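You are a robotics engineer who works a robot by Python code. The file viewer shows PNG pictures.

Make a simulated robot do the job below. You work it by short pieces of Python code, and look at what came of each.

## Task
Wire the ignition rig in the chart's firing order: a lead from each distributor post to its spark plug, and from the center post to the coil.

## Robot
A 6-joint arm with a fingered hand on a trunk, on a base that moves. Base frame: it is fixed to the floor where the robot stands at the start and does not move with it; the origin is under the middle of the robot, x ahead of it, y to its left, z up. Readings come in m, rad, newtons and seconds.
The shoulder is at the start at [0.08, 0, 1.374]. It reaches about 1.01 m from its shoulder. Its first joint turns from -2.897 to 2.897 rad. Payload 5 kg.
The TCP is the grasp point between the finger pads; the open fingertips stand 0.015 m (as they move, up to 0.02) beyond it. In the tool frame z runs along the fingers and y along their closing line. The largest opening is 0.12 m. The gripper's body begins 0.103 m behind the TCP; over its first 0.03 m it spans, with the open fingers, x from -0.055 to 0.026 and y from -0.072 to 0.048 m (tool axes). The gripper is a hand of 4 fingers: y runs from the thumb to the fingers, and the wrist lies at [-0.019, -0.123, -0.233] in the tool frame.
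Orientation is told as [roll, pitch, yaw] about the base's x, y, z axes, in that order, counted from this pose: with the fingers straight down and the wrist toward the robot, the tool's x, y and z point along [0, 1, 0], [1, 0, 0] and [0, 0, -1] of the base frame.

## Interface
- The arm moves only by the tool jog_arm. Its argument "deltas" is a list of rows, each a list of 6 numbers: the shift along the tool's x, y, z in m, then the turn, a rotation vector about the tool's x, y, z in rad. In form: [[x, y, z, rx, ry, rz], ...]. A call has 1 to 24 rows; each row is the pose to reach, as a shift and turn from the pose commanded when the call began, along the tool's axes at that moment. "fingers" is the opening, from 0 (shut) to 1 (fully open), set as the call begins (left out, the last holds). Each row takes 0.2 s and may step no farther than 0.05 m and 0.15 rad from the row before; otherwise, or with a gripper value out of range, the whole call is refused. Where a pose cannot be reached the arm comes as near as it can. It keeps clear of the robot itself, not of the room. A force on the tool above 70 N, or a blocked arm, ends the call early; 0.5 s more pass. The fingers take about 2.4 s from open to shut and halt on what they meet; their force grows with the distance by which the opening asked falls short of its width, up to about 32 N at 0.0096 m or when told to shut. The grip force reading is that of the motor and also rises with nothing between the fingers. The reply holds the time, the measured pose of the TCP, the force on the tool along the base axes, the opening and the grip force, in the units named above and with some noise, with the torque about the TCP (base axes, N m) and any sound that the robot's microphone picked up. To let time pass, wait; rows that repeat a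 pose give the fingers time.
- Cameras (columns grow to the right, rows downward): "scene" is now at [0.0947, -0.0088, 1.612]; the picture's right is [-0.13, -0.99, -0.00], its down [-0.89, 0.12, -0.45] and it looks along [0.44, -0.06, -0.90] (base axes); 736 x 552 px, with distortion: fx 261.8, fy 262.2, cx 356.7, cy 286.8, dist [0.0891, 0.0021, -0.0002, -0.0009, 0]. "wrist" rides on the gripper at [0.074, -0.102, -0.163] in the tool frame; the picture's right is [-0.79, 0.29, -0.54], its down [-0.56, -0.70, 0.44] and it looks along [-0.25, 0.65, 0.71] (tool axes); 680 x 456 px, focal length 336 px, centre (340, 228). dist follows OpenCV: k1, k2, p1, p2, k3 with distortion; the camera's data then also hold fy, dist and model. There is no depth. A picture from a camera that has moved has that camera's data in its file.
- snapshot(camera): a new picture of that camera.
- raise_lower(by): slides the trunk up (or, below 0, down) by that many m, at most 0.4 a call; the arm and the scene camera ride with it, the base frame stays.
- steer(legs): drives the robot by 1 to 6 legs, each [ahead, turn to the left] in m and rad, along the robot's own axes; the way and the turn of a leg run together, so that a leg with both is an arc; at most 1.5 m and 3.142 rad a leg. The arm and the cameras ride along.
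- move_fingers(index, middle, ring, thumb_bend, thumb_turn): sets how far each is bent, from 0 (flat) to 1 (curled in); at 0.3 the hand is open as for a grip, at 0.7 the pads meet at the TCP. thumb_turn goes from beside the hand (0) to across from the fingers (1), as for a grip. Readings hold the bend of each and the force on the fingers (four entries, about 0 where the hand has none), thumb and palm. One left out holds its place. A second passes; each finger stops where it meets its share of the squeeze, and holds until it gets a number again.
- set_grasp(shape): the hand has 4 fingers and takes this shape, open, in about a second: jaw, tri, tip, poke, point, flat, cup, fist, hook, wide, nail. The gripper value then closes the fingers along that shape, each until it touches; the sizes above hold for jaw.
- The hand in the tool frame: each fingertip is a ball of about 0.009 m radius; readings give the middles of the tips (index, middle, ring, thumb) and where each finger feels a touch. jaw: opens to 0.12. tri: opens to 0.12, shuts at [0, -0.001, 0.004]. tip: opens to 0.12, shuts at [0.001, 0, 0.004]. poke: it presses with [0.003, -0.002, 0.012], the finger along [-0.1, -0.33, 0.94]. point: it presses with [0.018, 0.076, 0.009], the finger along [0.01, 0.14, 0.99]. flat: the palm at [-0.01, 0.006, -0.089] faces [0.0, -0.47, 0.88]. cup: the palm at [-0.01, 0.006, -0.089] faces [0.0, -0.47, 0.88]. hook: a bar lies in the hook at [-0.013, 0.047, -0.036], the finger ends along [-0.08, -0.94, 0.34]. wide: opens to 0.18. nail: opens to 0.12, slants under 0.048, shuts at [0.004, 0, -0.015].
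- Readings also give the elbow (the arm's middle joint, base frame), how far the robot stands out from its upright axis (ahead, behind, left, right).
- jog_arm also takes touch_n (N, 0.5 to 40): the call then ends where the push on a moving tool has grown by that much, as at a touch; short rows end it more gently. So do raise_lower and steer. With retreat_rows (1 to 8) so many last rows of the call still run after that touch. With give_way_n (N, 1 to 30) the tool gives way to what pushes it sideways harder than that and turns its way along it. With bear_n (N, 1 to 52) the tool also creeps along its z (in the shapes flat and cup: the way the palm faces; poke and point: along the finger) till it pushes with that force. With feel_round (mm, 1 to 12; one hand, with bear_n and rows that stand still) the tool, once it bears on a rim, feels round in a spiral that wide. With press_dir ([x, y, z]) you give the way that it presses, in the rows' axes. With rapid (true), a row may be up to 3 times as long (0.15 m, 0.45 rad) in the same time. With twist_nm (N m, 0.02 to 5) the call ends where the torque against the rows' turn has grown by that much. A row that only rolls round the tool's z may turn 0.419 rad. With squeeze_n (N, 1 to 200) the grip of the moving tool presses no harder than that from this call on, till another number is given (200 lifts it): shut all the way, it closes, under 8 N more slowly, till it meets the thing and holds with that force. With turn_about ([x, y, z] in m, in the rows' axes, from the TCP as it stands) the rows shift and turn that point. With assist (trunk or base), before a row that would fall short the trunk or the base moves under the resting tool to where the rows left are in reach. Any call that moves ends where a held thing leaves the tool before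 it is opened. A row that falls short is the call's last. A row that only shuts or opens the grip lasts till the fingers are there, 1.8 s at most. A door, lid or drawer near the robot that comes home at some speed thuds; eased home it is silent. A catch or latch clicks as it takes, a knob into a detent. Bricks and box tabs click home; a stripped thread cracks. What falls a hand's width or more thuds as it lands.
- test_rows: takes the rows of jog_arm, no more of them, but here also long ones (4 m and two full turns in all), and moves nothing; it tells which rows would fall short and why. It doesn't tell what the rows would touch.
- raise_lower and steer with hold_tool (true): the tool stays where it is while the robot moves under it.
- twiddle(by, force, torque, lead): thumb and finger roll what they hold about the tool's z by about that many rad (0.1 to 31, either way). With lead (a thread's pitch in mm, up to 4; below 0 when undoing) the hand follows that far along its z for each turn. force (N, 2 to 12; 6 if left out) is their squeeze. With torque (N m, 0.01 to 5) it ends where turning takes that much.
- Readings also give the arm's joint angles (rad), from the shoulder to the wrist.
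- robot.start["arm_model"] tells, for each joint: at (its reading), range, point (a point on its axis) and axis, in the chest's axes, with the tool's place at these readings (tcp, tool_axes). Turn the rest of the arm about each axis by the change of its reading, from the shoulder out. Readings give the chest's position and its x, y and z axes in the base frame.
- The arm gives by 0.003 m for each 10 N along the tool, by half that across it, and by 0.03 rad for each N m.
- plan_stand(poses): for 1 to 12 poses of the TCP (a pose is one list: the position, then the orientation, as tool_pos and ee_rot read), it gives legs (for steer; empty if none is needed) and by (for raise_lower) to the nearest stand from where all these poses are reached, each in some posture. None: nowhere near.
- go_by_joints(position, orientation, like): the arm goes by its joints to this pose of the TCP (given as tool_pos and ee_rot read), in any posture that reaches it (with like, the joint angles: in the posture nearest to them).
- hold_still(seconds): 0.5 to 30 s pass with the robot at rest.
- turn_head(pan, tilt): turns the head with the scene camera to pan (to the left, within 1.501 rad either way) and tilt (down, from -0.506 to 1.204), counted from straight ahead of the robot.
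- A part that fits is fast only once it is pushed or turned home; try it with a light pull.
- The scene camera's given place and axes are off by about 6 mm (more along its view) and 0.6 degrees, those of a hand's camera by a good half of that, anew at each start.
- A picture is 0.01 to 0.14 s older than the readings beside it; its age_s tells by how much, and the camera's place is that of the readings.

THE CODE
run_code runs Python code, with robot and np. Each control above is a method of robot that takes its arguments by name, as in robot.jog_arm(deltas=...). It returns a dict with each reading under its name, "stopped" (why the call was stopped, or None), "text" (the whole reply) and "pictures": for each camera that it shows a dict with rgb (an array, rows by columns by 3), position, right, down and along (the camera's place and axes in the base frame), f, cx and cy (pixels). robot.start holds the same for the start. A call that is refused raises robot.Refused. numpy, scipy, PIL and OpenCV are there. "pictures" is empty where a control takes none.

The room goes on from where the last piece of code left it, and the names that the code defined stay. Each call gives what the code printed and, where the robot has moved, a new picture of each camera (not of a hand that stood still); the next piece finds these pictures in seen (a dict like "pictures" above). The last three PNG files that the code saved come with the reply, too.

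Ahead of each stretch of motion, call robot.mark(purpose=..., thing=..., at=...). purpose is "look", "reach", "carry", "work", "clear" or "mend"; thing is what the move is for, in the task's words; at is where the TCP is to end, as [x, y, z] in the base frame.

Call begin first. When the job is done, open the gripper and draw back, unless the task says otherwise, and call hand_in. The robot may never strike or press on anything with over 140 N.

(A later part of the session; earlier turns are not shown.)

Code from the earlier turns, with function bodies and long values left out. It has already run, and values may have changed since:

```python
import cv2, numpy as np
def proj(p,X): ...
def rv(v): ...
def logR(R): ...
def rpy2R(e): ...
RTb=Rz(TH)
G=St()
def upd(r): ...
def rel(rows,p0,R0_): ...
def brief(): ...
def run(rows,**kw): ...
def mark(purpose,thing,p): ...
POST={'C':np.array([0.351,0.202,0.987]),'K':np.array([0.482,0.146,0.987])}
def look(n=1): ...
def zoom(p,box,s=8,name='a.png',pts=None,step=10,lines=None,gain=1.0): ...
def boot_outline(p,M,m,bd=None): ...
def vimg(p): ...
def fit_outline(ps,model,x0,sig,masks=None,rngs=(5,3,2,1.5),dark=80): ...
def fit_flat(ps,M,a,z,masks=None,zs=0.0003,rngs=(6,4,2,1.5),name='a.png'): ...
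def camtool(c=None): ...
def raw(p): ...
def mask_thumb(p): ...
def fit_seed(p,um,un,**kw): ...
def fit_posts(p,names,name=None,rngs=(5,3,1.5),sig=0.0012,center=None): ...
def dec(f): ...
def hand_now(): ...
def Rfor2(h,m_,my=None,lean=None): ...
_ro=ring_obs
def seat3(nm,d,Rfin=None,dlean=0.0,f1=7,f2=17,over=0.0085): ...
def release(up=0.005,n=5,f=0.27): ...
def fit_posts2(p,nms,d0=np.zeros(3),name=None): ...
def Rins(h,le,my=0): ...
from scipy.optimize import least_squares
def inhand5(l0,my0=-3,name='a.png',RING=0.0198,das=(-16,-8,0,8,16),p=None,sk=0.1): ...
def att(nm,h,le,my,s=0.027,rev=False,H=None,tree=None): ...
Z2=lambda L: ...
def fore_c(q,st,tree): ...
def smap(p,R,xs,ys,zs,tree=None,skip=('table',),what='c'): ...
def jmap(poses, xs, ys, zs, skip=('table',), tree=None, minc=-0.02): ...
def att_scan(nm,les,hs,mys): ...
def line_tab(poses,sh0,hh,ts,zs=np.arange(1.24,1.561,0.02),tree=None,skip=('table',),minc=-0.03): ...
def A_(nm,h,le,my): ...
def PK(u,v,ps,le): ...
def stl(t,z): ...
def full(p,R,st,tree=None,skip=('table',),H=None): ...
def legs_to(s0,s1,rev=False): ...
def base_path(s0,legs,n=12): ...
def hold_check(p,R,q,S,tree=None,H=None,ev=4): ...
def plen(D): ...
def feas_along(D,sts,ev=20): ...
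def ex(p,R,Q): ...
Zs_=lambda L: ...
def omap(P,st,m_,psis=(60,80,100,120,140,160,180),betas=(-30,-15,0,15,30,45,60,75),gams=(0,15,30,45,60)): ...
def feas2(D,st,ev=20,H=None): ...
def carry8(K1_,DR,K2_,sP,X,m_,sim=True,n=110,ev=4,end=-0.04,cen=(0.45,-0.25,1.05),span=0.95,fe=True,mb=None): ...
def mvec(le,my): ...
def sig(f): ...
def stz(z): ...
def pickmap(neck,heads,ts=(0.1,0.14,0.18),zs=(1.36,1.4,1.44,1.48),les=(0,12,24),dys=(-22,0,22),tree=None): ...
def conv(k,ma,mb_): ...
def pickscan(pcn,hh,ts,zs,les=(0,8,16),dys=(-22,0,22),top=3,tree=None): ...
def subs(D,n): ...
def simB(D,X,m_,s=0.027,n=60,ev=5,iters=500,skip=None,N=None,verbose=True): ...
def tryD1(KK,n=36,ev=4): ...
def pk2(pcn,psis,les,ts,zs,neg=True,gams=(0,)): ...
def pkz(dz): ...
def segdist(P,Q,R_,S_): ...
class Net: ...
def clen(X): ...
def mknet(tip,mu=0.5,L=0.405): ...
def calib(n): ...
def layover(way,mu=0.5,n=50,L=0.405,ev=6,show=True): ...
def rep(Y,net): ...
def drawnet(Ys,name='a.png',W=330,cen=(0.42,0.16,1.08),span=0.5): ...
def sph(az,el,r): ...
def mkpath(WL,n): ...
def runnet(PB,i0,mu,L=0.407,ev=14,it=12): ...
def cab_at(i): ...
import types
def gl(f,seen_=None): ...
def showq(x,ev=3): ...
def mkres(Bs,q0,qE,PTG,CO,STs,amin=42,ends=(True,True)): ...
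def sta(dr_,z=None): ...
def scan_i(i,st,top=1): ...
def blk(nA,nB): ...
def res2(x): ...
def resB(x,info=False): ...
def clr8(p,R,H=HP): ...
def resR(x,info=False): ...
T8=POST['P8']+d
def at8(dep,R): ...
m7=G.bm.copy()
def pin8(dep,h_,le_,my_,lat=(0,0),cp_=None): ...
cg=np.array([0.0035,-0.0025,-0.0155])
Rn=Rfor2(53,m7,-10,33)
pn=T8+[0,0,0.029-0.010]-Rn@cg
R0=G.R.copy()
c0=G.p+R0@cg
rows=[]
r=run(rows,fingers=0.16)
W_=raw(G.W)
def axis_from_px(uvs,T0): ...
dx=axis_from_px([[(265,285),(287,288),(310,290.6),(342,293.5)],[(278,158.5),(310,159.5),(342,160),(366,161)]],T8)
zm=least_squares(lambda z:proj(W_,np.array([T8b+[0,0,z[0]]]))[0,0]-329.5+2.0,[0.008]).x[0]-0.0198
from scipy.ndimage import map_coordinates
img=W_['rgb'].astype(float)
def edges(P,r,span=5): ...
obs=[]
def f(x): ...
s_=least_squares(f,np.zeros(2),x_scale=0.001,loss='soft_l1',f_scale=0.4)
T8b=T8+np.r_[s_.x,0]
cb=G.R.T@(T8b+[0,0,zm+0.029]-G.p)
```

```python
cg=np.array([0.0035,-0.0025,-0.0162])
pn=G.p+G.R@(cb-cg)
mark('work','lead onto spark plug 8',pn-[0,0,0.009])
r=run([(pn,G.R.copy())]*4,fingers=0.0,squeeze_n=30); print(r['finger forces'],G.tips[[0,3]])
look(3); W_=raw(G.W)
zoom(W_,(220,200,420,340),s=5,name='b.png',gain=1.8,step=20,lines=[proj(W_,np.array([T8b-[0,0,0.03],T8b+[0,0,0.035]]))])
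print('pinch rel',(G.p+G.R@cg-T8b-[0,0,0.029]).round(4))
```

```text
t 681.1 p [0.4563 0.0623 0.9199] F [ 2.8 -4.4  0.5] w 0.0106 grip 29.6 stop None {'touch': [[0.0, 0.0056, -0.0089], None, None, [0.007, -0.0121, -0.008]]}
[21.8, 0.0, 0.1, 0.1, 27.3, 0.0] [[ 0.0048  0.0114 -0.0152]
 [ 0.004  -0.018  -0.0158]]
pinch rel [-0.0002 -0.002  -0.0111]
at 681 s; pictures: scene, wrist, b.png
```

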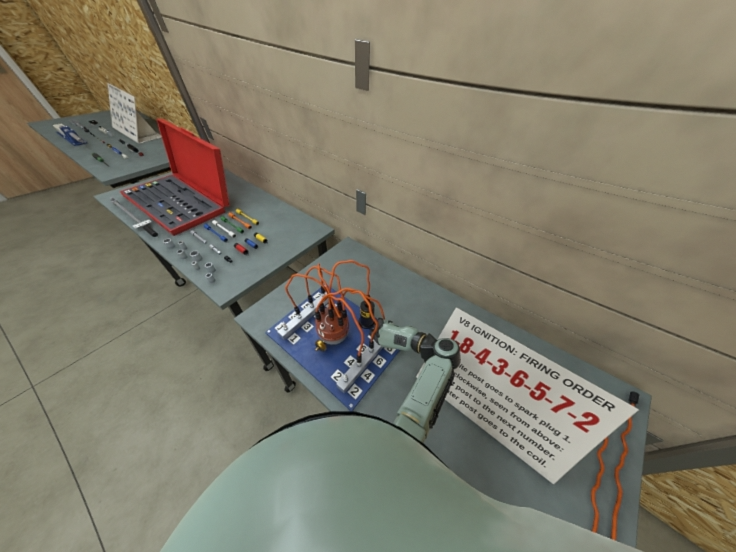

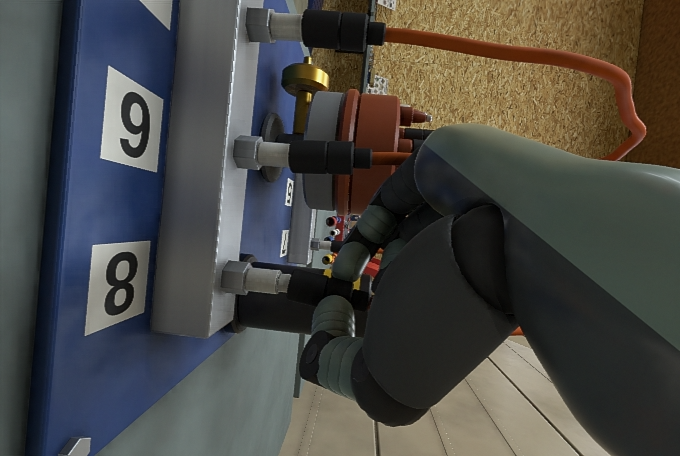

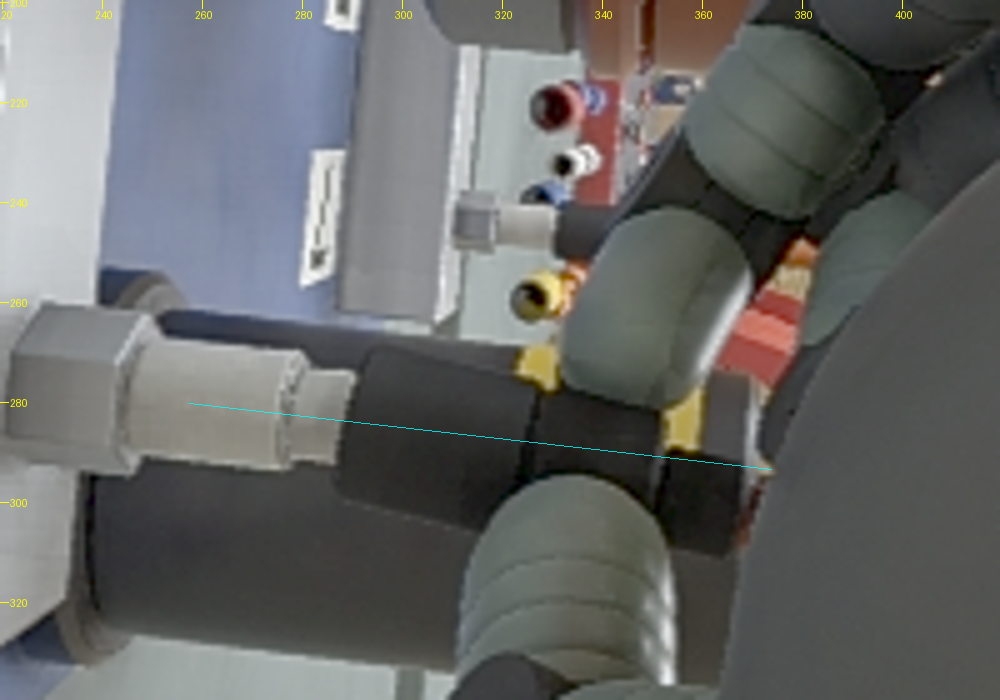

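```python
p1=G.p.copy(); R1=G.R.copy(); lat=np.array([0.0,-0.0012,0])
rows=[(p1+lat*min(1,k/0.004)-[0,0,k],R1) for k in np.arange(0.002,0.0125,0.0018)]
r=run(rows,touch_n=17)
print('pinch rel',(G.p+G.R@cg-T8b-[0,0,0.029]).round(4),r.get('heard'),r['finger forces'])
look(3); W_=raw(G.W)
zoom(W_,(220,110,420,340),s=4,name='b.png',gain=1.8,step=20,lines=[proj(W_,np.array([T8b-[0,0,0.0205],T8b+[0,0,0.023]]))])
```

```text
t 682.9 p [0.456  0.0611 0.9147] F [ 1.9 -2.3 11.5] w 0.0073 grip 30.2 stop None {'touch': [[0.0015, 0.0062, -0.0085], None, None, [0.0043, -0.0105, -0.0077]]}
pinch rel [ 0.0168  0.0058 -0.0112] None [27.4, 0.0, 0.0, 0.0, 28.8, 0.0]
at 683 s; pictures: scene, wrist, b.png
```

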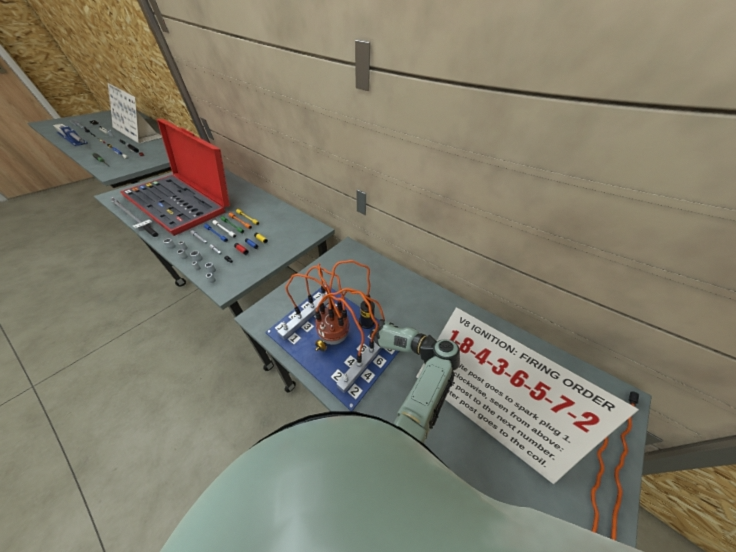

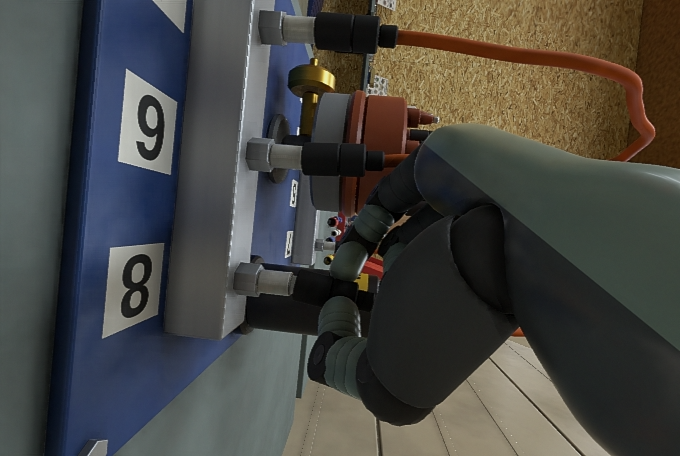

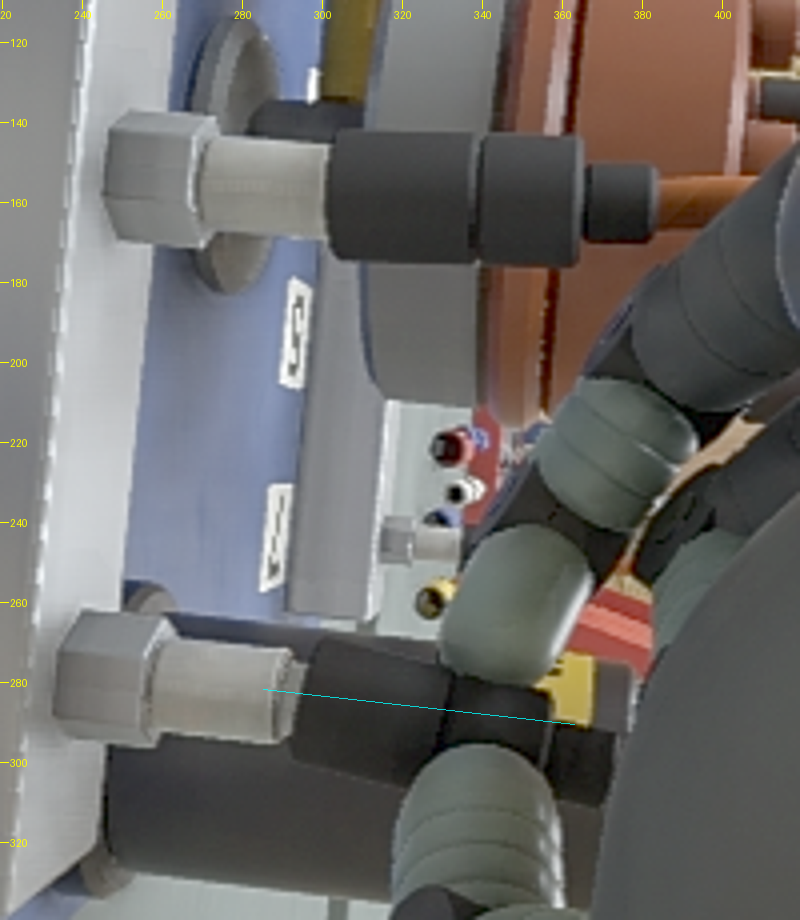

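```python
print(cg,(G.p+G.R@cg-T8b-[0,0,0.029]).round(4), np.degrees(np.linalg.norm(logR(G.R.T@R1))).round(2), G.r['ee_rot'], np.degrees(np.linalg.norm(logR(R1.T@(RTb.T@rpy2R(G.r['ee_rot']))))).round(1))
print(dec(rel)[:500])
```

```text
[ 0.0035 -0.0025 -0.0162] [ 0.0004 -0.003  -0.0172] 0.17 [-0.993, -0.171, 2.602] 141.0
(rows,p0,R0_) L20:; p=next(rows)#0; R=#1; L156:; x=next(np.r_[[(R0_.T@(p-p0)),logR((R0_.T@R))]]); yield float(x); goto 156; L188:; yield []; goto 20; L202:; return []; x=?
at 683 s; pictures: none, as the robot has not moved
```

```python
print(dec(rpy2R)); print(G.r['text'][:300])
Rb=RTb@G.R; print(Rb.round(3)); print(rpy2R(G.r['ee_rot']).round(3))
import dis
print([i.argval for i in dis.get_instructions(rpy2R) if i.opname=='LOAD_GLOBAL'])
```

```text
(e) return (Rot.from_euler('xyz',e).as_matrix()@R0)
t: 682.9
tool_pos: [0.4317, 0.1591, 0.9147]
ee_rot: [-0.993, -0.171, 2.602]
wrist_force: [2.3, -1.8, 11.5]
ft_torque: [-0.13, 0.08, 0.02]
gripper_width: 0.0073
grasp_force: 30.2
shape: nail
bend: [0.74, 1.0, 1.0, 0.48, 1.0]
finger forces: [27.4, 0.0, 0.0, 0.0, 28.8, 0.0]
fingertips: [[0.0066, 0.0123
[[-0.405 -0.845  0.35 ]
 [-0.394  0.507  0.767]
 [-0.825  0.173 -0.538]]
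[[ 0.741  0.311 -0.595]
 [ 0.585 -0.735  0.344]
 [-0.33  -0.603 -0.726]]
['Rot', 'R0']
at 683 s; pictures: none, as the robot has not moved
```

```python
R0=np.array([[0,1,0],[1,0,0],[0,0,-1.]]).T
print(np.degrees(np.linalg.norm(logR(G.R.T@(RTb.T@rpy2R(G.r['ee_rot']))))).round(2))
core='upd look lookS brief stand stl mark run dense timed fit24 follow check hclear hand_now best_q ikn KB KR PK A_ boot_path now_key ang_of mvec jr2 feas2 plan ride ride_check carry8 att scan_att best_att seated Rfor2 seat3 release descend_close inhand5 fit_posts2 fit_flat fit_seed fit_arch show_arch curtain cabtree mask_thumb raw zoom onz proj clearV obst env2 rigid_only'.split()
def loads(f):
    g_=set()
    def rec2(co):
        for ins in dis.get_instructions(co):
            if ins.opname=='LOAD_GLOBAL': g_.add(ins.argval)
        for k_ in co.co_consts:
            if isinstance(k_,types.CodeType): rec2(k_)
    rec2(f.__code__)
    for d_ in (f.__defaults__ or ()):
        if isinstance(d_,types.FunctionType): g_|=loads(d_)
    return g_
todo=list(core); seen_f=set(); data={}
while todo:
    n_=todo.pop()
    if n_ in seen_f or n_ not in globals(): continue
    seen_f.add(n_); v=globals()[n_]
    if isinstance(v,types.FunctionType) and v.__code__.co_filename.startswith('code'): todo+=list(loads(v))
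    elif not isinstance(v,(types.ModuleType,type)) and not callable(v): data[n_]=v
print({k:(np.shape(v) if isinstance(v,np.ndarray) else type(v).__name__) for k,v in sorted(data.items())})
print([ (n_,globals()[n_].__code__.co_filename) for n_ in seen_f if isinstance(globals().get(n_),types.FunctionType) and globals()[n_].__code__.co_filename.startswith('code') and int(globals()[n_].__code__.co_filename[4:])>=362])
PROT={k:(v.copy() if isinstance(v,np.ndarray) else v) for k,v in data.items() if k not in('G','DONE','ARCH','POST','treeA','treeC','robot')}
```

```text
0.18
{'AF': 'float64', 'ANG': (18,), 'ARCH': 'dict', 'AU': 'float64', 'AX': (6, 3), 'BD': 'dict', 'CAL': 'dict', 'CAM_P': (3,), 'CAM_R': (3, 3), 'CHR': (3, 3), 'CHR2': (3, 3), 'DONE': 'set', 'EI': 'float', 'EXTRA': 'dict', 'FR': (9,), 'FT': (1, 9, 1), 'G': 'St', 'HO': (52, 3), 'HP': (52, 3), 'HR': (52,), 'HSP': (52, 4), 'LF': 'float64', 'LH': 'float64', 'LS': (2,), 'LU': 'float64', 'NAME': 'dict', 'NC': 'int', 'NL': (27,), 'NMS': 'list', 'PCN': (3,), 'POST': 'dict', 'PROF': 'list', 'PT': (6, 3), 'Q0': (6,), 'QR': (6, 2), 'RODP': 'dict', 'RP': 'dict', 'RT0': (3, 3), 'RTb': (3, 3), 'RZERO': (3, 3), 'SOFF': 'dict', 'TCP0': (3,), 'UP': (3,), 'WT': (3,), 'W_': 'dict', 'ZB': 'float', 'ZT': 'float', 'c': (3,), 'img': (456, 680, 3), 'lsc': 'float', 'm': (3,), 'names': 'list', 'robot': 'Robot', 'treeA': 'cKDTree', 'treeC': 'cKDTree'}
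[('edges', 'code445')]
at 683 s; pictures: none, as the robot has not moved
```

```python
import time
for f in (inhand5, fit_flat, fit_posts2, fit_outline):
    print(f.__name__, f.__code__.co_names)
print(dec(release))
print(dec(run))
print(dec(seat3))
brief()
```

```text
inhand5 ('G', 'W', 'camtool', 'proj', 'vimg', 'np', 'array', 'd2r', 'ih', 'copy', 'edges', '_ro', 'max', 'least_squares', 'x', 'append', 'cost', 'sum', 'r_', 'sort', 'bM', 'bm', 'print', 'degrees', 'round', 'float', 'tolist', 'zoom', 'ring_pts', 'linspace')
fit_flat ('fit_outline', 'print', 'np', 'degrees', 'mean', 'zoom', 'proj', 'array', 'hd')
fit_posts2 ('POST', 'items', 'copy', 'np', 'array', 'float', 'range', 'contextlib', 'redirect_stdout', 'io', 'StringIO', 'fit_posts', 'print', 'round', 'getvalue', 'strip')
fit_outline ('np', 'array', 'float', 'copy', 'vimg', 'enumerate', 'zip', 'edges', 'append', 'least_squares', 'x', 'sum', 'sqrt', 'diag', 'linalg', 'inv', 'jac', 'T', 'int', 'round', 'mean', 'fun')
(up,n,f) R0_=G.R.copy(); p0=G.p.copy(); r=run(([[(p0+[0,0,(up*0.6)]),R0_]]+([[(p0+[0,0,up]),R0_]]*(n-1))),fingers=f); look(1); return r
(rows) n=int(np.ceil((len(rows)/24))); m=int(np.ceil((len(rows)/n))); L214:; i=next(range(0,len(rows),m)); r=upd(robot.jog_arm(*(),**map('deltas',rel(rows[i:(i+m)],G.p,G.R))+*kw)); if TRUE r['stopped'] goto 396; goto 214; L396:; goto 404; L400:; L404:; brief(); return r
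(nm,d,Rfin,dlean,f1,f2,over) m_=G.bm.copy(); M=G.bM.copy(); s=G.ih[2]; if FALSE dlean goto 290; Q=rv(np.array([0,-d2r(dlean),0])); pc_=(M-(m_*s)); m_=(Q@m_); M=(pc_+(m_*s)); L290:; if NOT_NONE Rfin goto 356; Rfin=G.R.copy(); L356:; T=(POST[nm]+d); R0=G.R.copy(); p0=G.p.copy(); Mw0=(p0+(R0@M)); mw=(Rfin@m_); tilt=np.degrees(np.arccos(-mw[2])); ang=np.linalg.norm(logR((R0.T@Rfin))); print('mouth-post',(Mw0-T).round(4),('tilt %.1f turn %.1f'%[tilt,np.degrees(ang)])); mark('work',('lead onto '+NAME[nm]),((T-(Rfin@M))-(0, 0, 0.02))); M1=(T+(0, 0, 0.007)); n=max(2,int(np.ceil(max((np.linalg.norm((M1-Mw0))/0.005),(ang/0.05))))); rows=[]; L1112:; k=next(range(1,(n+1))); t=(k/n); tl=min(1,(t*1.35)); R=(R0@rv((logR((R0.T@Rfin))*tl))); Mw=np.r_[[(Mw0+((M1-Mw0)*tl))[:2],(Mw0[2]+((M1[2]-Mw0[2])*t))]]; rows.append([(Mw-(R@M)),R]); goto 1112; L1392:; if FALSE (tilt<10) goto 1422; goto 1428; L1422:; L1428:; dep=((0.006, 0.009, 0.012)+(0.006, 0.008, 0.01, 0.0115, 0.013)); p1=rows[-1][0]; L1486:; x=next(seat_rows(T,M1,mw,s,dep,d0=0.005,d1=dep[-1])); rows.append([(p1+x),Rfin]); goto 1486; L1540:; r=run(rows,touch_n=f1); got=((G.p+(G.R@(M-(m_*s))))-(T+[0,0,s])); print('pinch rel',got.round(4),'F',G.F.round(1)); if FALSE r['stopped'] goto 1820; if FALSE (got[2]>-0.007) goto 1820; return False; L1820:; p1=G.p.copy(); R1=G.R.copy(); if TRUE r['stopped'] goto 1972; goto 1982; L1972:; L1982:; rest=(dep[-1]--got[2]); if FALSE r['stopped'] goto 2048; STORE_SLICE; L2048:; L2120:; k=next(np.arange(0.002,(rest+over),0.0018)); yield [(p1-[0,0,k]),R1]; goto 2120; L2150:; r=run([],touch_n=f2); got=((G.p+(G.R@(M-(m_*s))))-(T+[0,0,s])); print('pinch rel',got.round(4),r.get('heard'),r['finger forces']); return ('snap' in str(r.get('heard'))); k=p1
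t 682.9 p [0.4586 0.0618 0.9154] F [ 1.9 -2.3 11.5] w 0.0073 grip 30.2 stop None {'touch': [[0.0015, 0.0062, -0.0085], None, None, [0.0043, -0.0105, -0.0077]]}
at 683 s; pictures: none, as the robot has not moved
```

```python
print(dec(edges))
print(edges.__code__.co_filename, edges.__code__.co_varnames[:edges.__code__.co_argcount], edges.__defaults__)
print(dec(inhand5))
print(dec(fit_outline))
import gc, types
c_=[o for o in gc.get_objects() if isinstance(o,types.FunctionType) and o.__name__=='edges']
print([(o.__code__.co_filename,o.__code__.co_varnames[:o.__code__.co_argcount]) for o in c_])
```

```text
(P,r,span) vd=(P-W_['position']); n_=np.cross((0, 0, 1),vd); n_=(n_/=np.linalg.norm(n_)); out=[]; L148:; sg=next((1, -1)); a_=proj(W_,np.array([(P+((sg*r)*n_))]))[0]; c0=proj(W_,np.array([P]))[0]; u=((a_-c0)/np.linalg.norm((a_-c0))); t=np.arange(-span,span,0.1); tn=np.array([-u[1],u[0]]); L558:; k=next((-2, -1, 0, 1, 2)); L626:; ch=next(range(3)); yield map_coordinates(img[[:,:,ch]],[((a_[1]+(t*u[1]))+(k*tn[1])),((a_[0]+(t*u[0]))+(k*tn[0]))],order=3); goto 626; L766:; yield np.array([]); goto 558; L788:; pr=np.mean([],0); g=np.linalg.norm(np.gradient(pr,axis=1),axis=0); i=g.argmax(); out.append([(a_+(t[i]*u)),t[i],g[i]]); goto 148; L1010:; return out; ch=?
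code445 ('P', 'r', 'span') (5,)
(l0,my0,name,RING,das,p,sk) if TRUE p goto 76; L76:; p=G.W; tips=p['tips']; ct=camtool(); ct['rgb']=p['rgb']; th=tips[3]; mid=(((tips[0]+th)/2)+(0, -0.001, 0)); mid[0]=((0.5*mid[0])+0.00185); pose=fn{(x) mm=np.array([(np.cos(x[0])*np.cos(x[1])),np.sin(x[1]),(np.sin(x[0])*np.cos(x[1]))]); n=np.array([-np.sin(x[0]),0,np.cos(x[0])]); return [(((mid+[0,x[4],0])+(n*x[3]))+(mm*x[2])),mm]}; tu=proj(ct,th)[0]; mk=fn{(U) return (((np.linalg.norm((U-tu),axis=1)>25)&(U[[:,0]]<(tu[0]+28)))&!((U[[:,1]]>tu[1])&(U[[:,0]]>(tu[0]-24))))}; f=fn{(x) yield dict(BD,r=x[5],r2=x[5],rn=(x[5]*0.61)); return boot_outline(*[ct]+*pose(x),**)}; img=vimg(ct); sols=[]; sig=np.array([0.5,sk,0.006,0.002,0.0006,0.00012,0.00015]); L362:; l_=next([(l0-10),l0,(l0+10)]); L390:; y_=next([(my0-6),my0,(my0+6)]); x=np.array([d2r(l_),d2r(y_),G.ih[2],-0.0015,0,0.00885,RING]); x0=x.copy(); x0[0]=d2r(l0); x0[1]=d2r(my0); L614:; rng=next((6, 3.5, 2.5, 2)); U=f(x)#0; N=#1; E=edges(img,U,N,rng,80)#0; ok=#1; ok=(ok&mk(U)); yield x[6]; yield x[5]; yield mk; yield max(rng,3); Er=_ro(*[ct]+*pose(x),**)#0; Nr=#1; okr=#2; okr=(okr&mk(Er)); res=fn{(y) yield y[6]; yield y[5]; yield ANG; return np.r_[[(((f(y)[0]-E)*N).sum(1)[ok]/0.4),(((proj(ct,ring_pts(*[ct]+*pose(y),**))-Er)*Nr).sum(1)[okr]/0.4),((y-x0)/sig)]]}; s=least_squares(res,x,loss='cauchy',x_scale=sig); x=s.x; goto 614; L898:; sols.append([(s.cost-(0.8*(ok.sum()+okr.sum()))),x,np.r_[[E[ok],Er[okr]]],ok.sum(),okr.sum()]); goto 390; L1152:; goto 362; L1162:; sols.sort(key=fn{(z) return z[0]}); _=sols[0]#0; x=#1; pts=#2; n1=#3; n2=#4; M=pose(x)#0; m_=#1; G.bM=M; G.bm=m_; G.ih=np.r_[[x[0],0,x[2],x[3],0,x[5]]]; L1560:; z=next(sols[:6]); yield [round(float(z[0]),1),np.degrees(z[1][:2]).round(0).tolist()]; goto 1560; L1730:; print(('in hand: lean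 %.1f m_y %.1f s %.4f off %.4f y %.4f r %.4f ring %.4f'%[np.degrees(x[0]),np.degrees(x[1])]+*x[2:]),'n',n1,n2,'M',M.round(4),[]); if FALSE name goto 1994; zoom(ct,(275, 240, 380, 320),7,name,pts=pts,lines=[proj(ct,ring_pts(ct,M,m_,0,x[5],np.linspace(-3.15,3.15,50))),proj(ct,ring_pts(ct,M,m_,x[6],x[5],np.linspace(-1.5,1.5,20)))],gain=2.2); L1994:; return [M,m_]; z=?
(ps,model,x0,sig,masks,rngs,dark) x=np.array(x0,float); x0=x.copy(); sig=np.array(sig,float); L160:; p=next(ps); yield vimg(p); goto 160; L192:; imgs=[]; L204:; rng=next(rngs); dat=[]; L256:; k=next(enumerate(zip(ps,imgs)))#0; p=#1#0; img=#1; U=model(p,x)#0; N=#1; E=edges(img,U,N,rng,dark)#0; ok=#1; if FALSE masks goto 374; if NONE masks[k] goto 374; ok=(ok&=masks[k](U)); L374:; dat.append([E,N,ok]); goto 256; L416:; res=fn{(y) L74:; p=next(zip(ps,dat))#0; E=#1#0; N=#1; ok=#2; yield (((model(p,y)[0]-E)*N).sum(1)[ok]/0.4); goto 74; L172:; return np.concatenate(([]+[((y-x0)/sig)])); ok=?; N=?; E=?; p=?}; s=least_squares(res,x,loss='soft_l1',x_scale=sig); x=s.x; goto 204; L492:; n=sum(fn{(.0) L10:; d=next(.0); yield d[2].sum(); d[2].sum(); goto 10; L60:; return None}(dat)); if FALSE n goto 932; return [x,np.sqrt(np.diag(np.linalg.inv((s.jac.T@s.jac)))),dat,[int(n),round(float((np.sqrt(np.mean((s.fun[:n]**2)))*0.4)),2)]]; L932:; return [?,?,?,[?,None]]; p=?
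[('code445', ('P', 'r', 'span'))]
at 683 s; pictures: none, as the robot has not moved
```

```python
for f in (vimg,_ro,boot_outline,fit_posts,fit_flat,fit_seed,raw,camtool,mask_thumb):
    print(f.__name__, dec(f)); print()
users=[k for k,v in list(globals().items()) if isinstance(v,types.FunctionType) and 'edges' in v.__code__.co_names]
print(users)
# look for any code objects of the old edges
cos=[o for o in gc.get_objects() if isinstance(o,(tuple,dict,list))]
found=[]
for o in cos:
    try:
        it=o.values() if isinstance(o,dict) else o
        for x in it:
            if isinstance(x,types.CodeType) and x.co_name=='edges': found.append(x)
            if isinstance(x,types.FunctionType) and x.__code__.co_name=='edges': found.append(x.__code__)
    except Exception as e: pass
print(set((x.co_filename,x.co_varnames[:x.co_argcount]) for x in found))
del cos
```

```text
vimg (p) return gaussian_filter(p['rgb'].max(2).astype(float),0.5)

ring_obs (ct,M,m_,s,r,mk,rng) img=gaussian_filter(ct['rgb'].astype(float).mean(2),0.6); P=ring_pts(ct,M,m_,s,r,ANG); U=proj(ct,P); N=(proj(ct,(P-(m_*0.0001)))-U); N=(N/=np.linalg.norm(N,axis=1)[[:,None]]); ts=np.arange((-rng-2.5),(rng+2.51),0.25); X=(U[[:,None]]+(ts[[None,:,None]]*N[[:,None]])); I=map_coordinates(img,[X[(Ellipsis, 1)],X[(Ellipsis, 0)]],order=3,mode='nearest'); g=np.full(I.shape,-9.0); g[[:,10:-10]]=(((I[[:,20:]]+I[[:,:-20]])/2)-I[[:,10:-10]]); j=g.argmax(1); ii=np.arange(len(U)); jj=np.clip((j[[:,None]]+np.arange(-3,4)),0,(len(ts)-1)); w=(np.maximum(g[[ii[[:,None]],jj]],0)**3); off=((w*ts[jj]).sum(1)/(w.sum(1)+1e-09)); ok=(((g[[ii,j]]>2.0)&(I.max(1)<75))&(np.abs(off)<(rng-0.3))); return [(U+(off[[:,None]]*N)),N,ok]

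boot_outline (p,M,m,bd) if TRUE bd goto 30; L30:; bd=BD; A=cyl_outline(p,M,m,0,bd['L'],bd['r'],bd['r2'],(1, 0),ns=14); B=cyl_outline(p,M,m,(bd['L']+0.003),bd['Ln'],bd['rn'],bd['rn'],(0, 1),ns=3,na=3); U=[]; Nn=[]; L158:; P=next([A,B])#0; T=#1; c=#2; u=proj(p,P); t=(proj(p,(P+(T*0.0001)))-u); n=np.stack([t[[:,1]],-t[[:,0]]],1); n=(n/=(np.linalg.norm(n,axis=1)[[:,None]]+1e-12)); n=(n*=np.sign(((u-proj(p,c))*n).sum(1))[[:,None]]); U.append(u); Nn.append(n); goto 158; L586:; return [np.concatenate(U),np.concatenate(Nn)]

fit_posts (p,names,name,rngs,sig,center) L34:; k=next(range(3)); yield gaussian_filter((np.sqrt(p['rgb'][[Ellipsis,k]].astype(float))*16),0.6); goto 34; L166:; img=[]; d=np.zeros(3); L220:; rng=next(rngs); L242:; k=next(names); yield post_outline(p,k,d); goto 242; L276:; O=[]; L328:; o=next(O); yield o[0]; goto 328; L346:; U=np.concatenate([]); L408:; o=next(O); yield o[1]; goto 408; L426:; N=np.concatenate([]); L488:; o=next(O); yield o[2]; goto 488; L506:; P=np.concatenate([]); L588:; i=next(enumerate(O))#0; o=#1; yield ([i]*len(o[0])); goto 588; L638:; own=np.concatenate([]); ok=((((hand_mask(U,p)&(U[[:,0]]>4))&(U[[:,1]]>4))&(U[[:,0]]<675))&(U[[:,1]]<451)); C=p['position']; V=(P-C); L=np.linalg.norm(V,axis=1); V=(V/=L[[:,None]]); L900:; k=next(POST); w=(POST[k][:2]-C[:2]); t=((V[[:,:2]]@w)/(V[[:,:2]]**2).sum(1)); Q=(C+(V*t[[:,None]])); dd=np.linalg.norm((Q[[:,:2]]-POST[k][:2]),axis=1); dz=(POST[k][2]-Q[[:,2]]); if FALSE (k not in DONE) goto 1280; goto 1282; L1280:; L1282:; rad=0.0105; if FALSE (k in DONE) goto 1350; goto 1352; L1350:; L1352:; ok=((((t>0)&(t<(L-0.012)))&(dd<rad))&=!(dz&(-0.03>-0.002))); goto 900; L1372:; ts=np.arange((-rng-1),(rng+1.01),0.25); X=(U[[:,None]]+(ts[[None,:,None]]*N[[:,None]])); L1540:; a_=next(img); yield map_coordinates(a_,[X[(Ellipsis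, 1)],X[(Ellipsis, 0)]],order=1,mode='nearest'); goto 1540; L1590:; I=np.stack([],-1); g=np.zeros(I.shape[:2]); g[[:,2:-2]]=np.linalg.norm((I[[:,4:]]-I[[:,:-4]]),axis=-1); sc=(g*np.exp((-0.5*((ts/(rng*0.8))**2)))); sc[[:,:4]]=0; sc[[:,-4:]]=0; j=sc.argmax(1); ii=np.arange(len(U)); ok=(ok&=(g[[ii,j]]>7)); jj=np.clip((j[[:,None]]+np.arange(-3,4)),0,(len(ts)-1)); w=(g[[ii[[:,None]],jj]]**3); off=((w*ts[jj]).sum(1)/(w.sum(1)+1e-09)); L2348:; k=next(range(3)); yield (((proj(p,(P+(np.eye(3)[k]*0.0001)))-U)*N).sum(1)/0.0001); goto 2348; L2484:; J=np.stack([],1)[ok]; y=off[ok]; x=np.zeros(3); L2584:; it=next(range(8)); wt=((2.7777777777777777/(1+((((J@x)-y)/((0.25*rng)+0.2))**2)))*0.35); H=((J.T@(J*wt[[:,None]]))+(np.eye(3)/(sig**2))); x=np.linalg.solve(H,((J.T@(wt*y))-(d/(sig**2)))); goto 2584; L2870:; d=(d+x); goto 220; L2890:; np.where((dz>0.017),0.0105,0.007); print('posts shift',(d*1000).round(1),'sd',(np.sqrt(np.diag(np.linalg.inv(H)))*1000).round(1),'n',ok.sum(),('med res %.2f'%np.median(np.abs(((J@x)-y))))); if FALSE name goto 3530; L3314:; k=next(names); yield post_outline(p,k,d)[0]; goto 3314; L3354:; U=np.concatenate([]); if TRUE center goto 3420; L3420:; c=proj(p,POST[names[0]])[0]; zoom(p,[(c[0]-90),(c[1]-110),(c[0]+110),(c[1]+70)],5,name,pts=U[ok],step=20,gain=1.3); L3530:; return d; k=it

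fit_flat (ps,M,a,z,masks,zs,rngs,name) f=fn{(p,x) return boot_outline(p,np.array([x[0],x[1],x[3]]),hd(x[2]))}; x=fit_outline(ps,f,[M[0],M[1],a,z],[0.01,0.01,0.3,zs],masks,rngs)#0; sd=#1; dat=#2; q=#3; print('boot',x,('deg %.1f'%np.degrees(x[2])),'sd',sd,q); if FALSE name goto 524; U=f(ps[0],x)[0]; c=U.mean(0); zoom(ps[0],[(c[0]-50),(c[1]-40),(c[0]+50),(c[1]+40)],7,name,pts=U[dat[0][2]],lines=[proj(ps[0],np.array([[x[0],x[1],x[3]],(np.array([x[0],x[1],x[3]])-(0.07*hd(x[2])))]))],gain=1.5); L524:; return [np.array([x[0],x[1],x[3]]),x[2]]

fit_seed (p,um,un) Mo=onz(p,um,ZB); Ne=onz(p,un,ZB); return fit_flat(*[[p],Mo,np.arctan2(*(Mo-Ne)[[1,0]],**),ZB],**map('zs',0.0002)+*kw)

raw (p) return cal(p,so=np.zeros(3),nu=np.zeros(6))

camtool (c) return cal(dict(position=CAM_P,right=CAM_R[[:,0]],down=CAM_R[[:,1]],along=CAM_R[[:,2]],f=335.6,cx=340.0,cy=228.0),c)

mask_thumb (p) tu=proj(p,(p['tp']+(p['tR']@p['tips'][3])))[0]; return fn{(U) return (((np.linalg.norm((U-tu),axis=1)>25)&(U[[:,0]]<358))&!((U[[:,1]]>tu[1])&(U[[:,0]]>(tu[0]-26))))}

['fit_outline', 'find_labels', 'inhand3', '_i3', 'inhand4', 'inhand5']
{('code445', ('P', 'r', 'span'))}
at 683 s; pictures: none, as the robot has not moved
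```

```python
edges445=edges
from scipy.ndimage import map_coordinates, gaussian_filter
def edges(img,U,N,rng,dark=80):
    ts=np.arange(-rng-2.0,rng+2.01,0.25)
    X=U[:,None]+ts[None,:,None]*N[:,None]
    I=map_coordinates(img,[X[...,1],X[...,0]],order=1,mode='nearest')
    g=np.zeros(I.shape); g[:,3:-3]=I[:,6:]-I[:,:-6]
    ins=np.full(I.shape,255.0); ins[:,7:]=I[:,:-7]
    sc=np.where(ins<dark,g,-1)*np.exp(-0.5*(ts/(rng*1.1))**2)
    sc[:,np.abs(ts)>rng]=-9
    j=sc.argmax(1); ii=np.arange(len(U))
    jj=np.clip(j[:,None]+np.arange(-4,5),0,len(ts)-1)
    w=np.maximum(g[ii[:,None],jj],0)**3
    off=(w*ts[jj]).sum(1)/(w.sum(1)+1e-9)
    ok=(sc[ii,j]>0)&(g[ii,j]>10)&(np.abs(off)<rng-0.1)&(U[:,0]>3)&(U[:,1]>3)&(U[:,0]<img.shape[1]-4)&(U[:,1]<img.shape[0]-4)
    return U+off[:,None]*N,ok
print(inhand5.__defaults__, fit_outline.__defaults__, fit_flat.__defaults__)
sv=(G.bM.copy(),G.bm.copy(),G.ih.copy())
print(sv, np.degrees(G.ih[0]), np.degrees(np.arcsin(G.bm[1])))
inhand5(33,-10)
print(G.bM,G.bm)
G.bM,G.bm,G.ih=sv[0].copy(),sv[1].copy(),sv[2].copy()
print('T8b',T8b,'cg',cg)
from PIL import Image
Image.fromarray(G.W['rgb']).resize((1360,912),Image.LANCZOS).save('w.png')
```

```text
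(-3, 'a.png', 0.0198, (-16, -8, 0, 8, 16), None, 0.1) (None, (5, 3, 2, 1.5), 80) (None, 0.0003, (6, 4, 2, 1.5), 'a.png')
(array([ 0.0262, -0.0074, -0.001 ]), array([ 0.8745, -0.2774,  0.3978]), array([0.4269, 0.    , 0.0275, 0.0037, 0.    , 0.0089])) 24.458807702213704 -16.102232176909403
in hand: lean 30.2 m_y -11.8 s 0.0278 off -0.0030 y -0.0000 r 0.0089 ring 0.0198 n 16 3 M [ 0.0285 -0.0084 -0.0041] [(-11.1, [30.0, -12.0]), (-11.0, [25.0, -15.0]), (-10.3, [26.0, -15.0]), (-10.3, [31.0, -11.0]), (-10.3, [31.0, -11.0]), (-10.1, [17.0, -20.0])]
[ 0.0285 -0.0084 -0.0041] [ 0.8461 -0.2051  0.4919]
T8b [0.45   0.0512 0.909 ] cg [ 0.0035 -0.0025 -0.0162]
at 683 s; pictures: a.png, w.png
```

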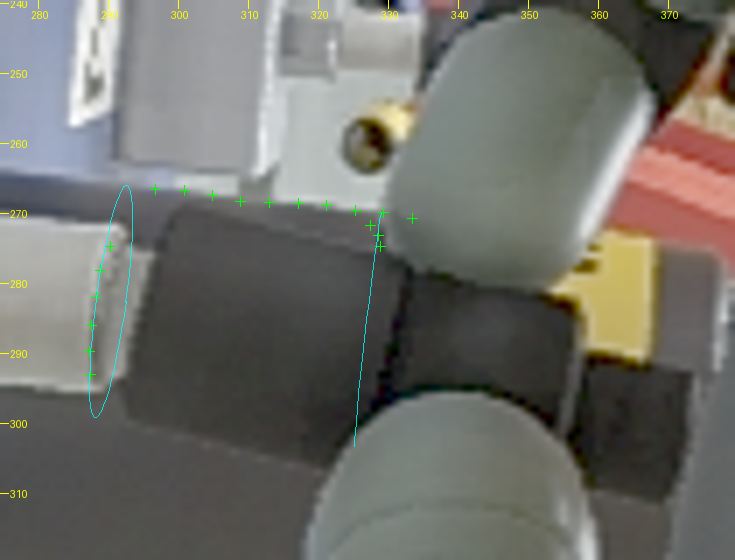

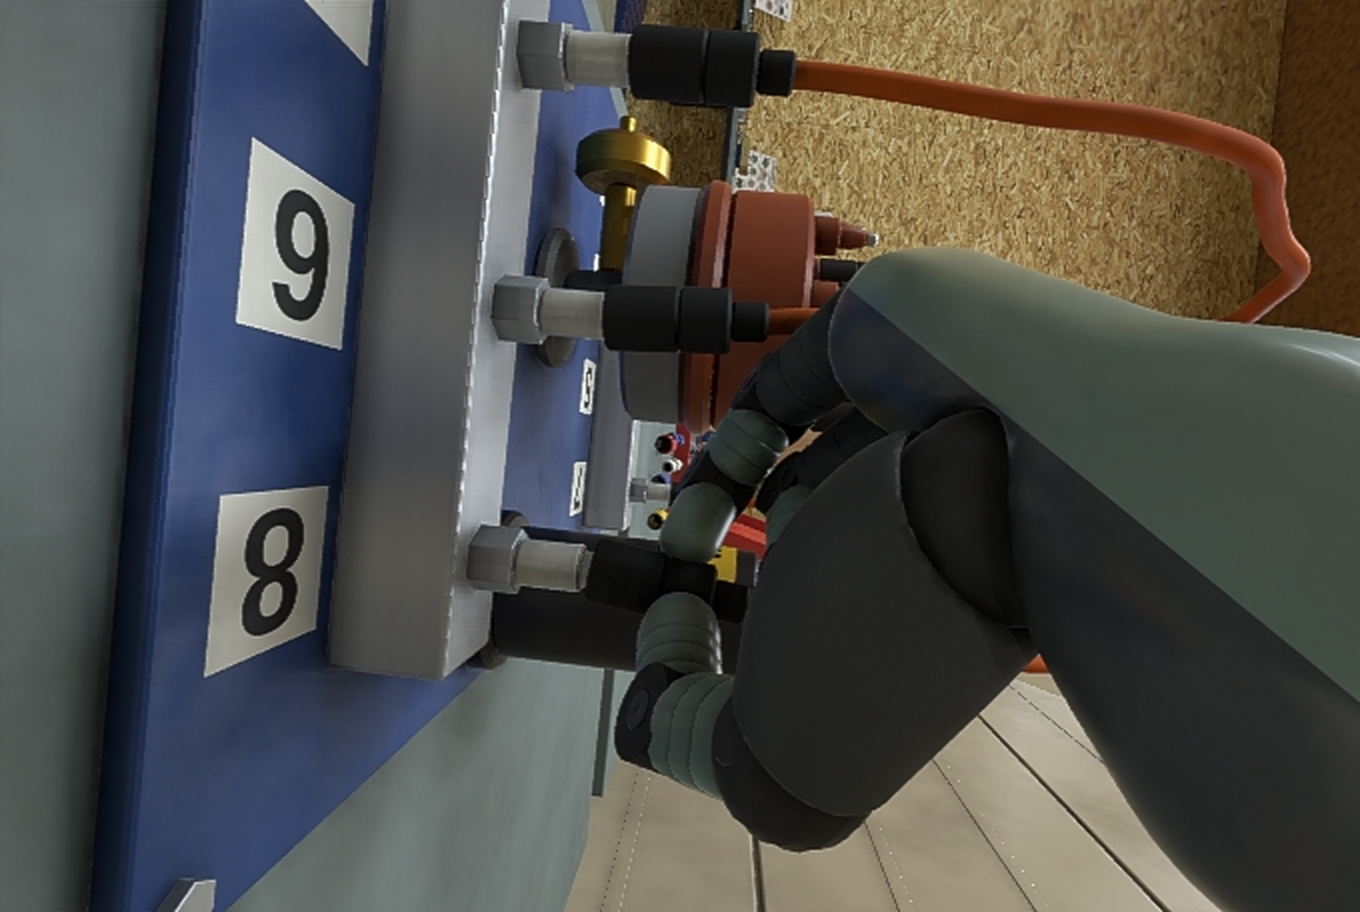

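```python
print(dec(att)); print(dec(Rfor2)); print(dec(clr8)); print(dec(mkpath)); print(dec(upd)); print(dec(look)); print(dec(mark))
pc=G.p+G.R@cg
print(pc, pc-T8b, G.R[:,1])
for my in (-10,-7,-5):
    R1=att(53,33,my) if att.__code__.co_argcount>=3 else None
    print(my, np.degrees(np.linalg.norm(logR(G.R.T@R1))) if R1 is not None and np.shape(R1)==(3,3) else R1)
```

```text
(nm,h,le,my,s,rev,H,tree) if NOT_NONE H goto 22; goto 24; L22:; L24:; H=H; R=Rins(h,le,my); if FALSE rev goto 154; R=(rv((hd(d2r(h))*0))@R_rev(h,le,my)); L154:; p=((POST[nm]+[0,0,(s-0.021)])-(R@PCN)); P=(p+(H@R.T)); o=rigid_only(P); b=min(fn{(.0) L12:; k=next(.0)#0; v=#1; if TRUE (k!=nm) goto 38; goto 12; L38:; yield [float((v-HR).min()),k,names[(v-HR).argmin()]]; [float((v-HR).min()),k,names[(v-HR).argmin()]]; goto 12; L172:; return None}(o.items())); if TRUE tree goto 362; L362:; dc=((treeA.query(P)[0]-HR)-0.0035); return [p,R,b,[float(dc.min()),names[dc.argmin()]]]
(h,m_,my,lean) if NOT_NONE lean goto 64; goto 84; L64:; L84:; l=d2r(lean); if NOT_NONE my goto 138; goto 158; L138:; L158:; y=d2r(my); return R_for(d2r(h),np.array([(np.cos(l)*np.cos(y)),np.sin(y),(np.sin(l)*np.cos(y))]))
(p,R,H) o=rigid_only((p+(H@R.T))); b=min(fn{(.0) L10:; k=next(.0)#0; v=#1; if TRUE (k!='P8') goto 36; goto 10; L36:; yield [float((v-HR).min()),k,names[(v-HR).argmin()]]; [float((v-HR).min()),k,names[(v-HR).argmin()]]; goto 10; L170:; return None}(o.items())); cb=((treeA.query((p+(H@R.T)))[0]-HR)-0.0035); return ('r %.0f %s c %.0f %s'%[(b[0]*1000.0),b[1],(cb.min()*1000.0),names[cb.argmin()]])
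(WL,n) W=np.array(WL,float); dW=np.r_[[0,np.cumsum(np.linalg.norm(np.diff(W,axis=0),axis=1))]]; IMPORT_NAME; IMPORT_FROM; CubicSpline=('CubicSpline',); return [CubicSpline(dW,W,bc_type='natural')(np.linspace(0,dW[-1],n)),dW[-1]]
(r) G.r=r; G.q=np.array(r['joint angles'])[JI]; G.cp=B2T(r['chest position']); G.cR=(RTb.T@np.array(r['chest axes']).T); G.p=B2T(r['tool_pos']); G.R=(RTb.T@rpy2R(r['ee_rot'])); G.F=B2T(r['wrist_force']); G.tips=np.array(r['fingertips']); if TRUE r.get('pictures') goto 558; r.get('pictures'); L558:; pics=map(); L592:; k=next(pics.items())#0; v=#1; P=toT(v); P['tips']=G.tips; P['t']=r['t']; if FALSE (k=='wrist') goto 1012; G.W=P; if NONE CAM_R goto 876; G.R=(Rc(P)@CAM_R.T); G.p=(P['position']-(G.R@CAM_P)); L876:; P['tp']=G.p.copy(); P['tR']=G.R.copy(); goto 592; L1012:; G.S=P; goto 592; L1038:; return r
(n) ims=[]; L28:; i=next(range(n)); setW(robot.snapshot(camera='wrist')['pictures']['wrist']); ims.append(G.W['rgb'].astype(float)); goto 28; L212:; G.W['rgb']=np.mean(ims,0).round().astype('u1'); return G.W
(purpose,thing,p) L66:; x=next(T2B(p)); yield round(float(x),3); goto 66; L118:; robot.mark(purpose=purpose,thing=thing,at=[]); return None; x=?
[0.4505 0.0481 0.9208] [ 0.0004 -0.003   0.0118] [-0.7136  0.6788  0.1732]
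Traceback (most recent call last):
  File "code455", line 5, in <module>
    R1=att(53,33,my) if att.__code__.co_argcount>=3 else None
       ~~~^^^^^^^^^^
TypeError: att() missing 1 required positional argument: 'my'
at 683 s; pictures: none, as the robot has not moved
```

```python
R0_=G.R.copy(); pc=G.p+G.R@cg
Ra=Rins(53,33,-10); Rb=Rins(53,33,-7)
print(np.degrees(np.linalg.norm(logR(R0_.T@Ra))))
dR=Rb@Ra.T
rows=[]
for k in range(1,6):
    t=min(1,k/3)
    R=rv(logR(dR)*t)@R0_
    c_=pc+np.array([-0.0007,0.0018,0])*t-np.array([0,0,0.0015*k])
    rows.append((c_-R@cg,R))
print(clr8(*rows[2],hand_now()), clr8(*rows[-1],hand_now()))
mark('work','lead onto spark plug 8',rows[3][0])
r=run(rows,touch_n=12)
print(r.get('heard'), r['finger forces'], (G.p+G.R@cg-T8b-[0,0,0.029]).round(4))
look(2)
print((G.p+G.R@cg-T8b-[0,0,0.029]).round(4))
zoom(G.W,(230,200,400,340),6,'a.png',gain=1.8)
```

```text
0.1549510509543318
r -0 P6 c -1 idx r -2 P6 c -1 idx
t 684.3 p [0.455  0.061  0.9109] F [ 0.6 -3.1 21.2] w 0.008 grip 30.0 stop None {'touch': [[0.0021, 0.0071, -0.008], None, None, [0.0029, -0.0099, -0.0083]], 'heard': 'snap'}
snap [31.3, 0.1, 0.1, 0.1, 30.6, 0.0] [-0.0029 -0.0038 -0.0215]
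[-0.0008 -0.0023 -0.0196]
at 684 s; pictures: scene, wrist, a.png
```

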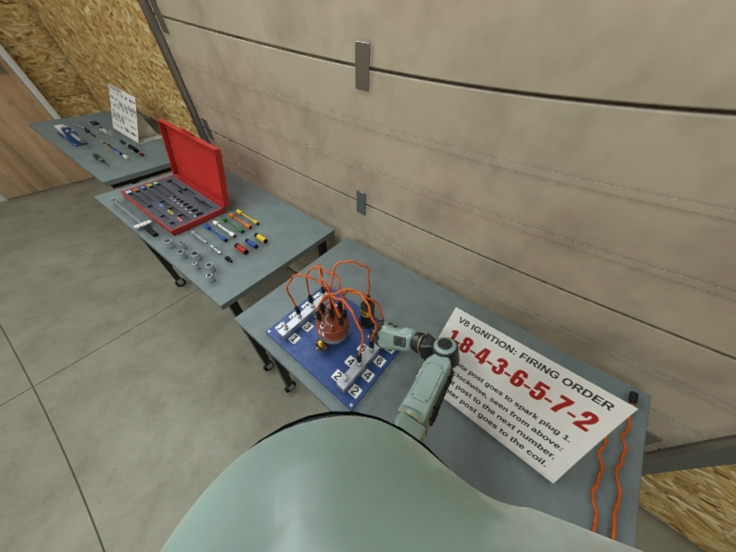

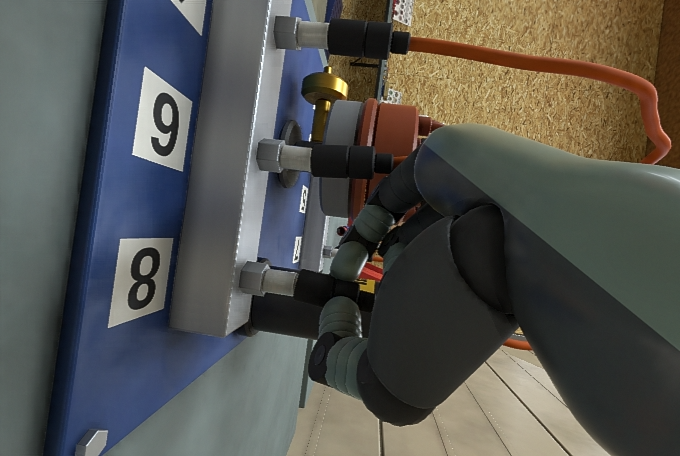

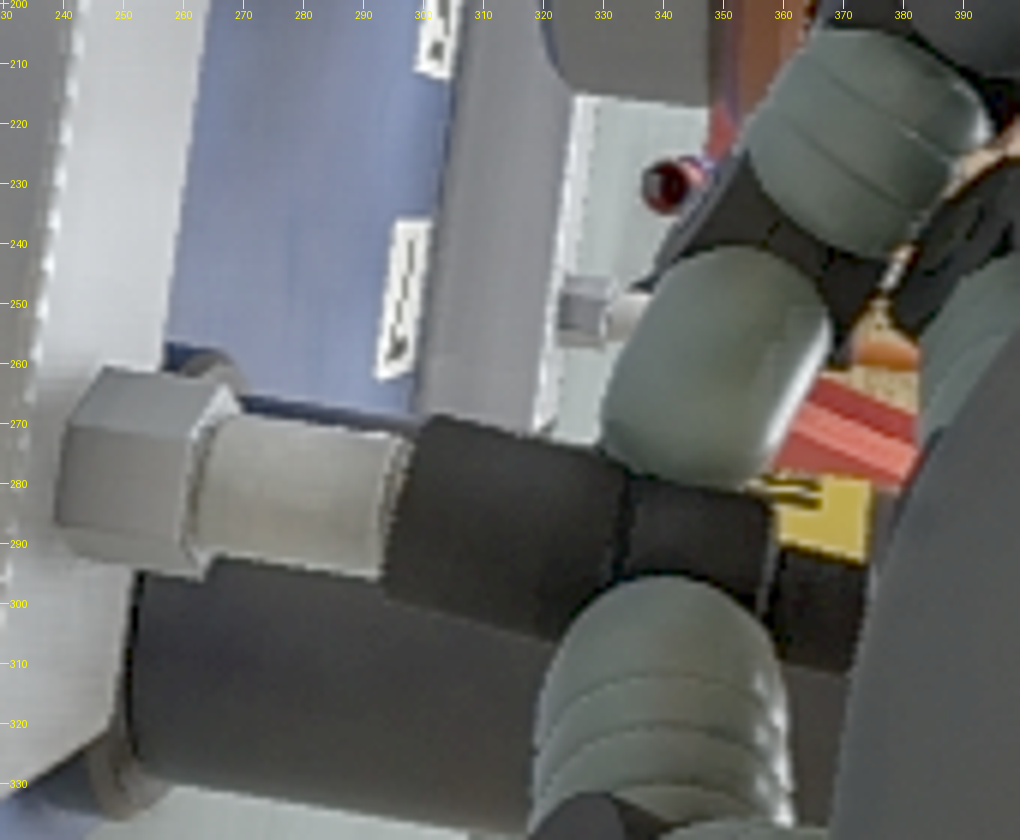

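```python
W_=raw(G.W)
d8=T8b-POST['P8']
print(d8)
L=[]
for nm in ('P8','P6','P4'):
    T=POST[nm]+d8
    for dz in (-0.021,-0.035,-0.017):
        a_=np.linspace(0,2*np.pi,40)
        L.append(proj(W_,T+np.c_[0.0088*np.cos(a_),0.0088*np.sin(a_),np.full(40,dz)]))
zoom(W_,(235,0,415,320),4,'a.png',lines=L,gain=1.5)
```

```text
[0.0026 0.0003 0.0007]
at 684 s; pictures: a.png
```

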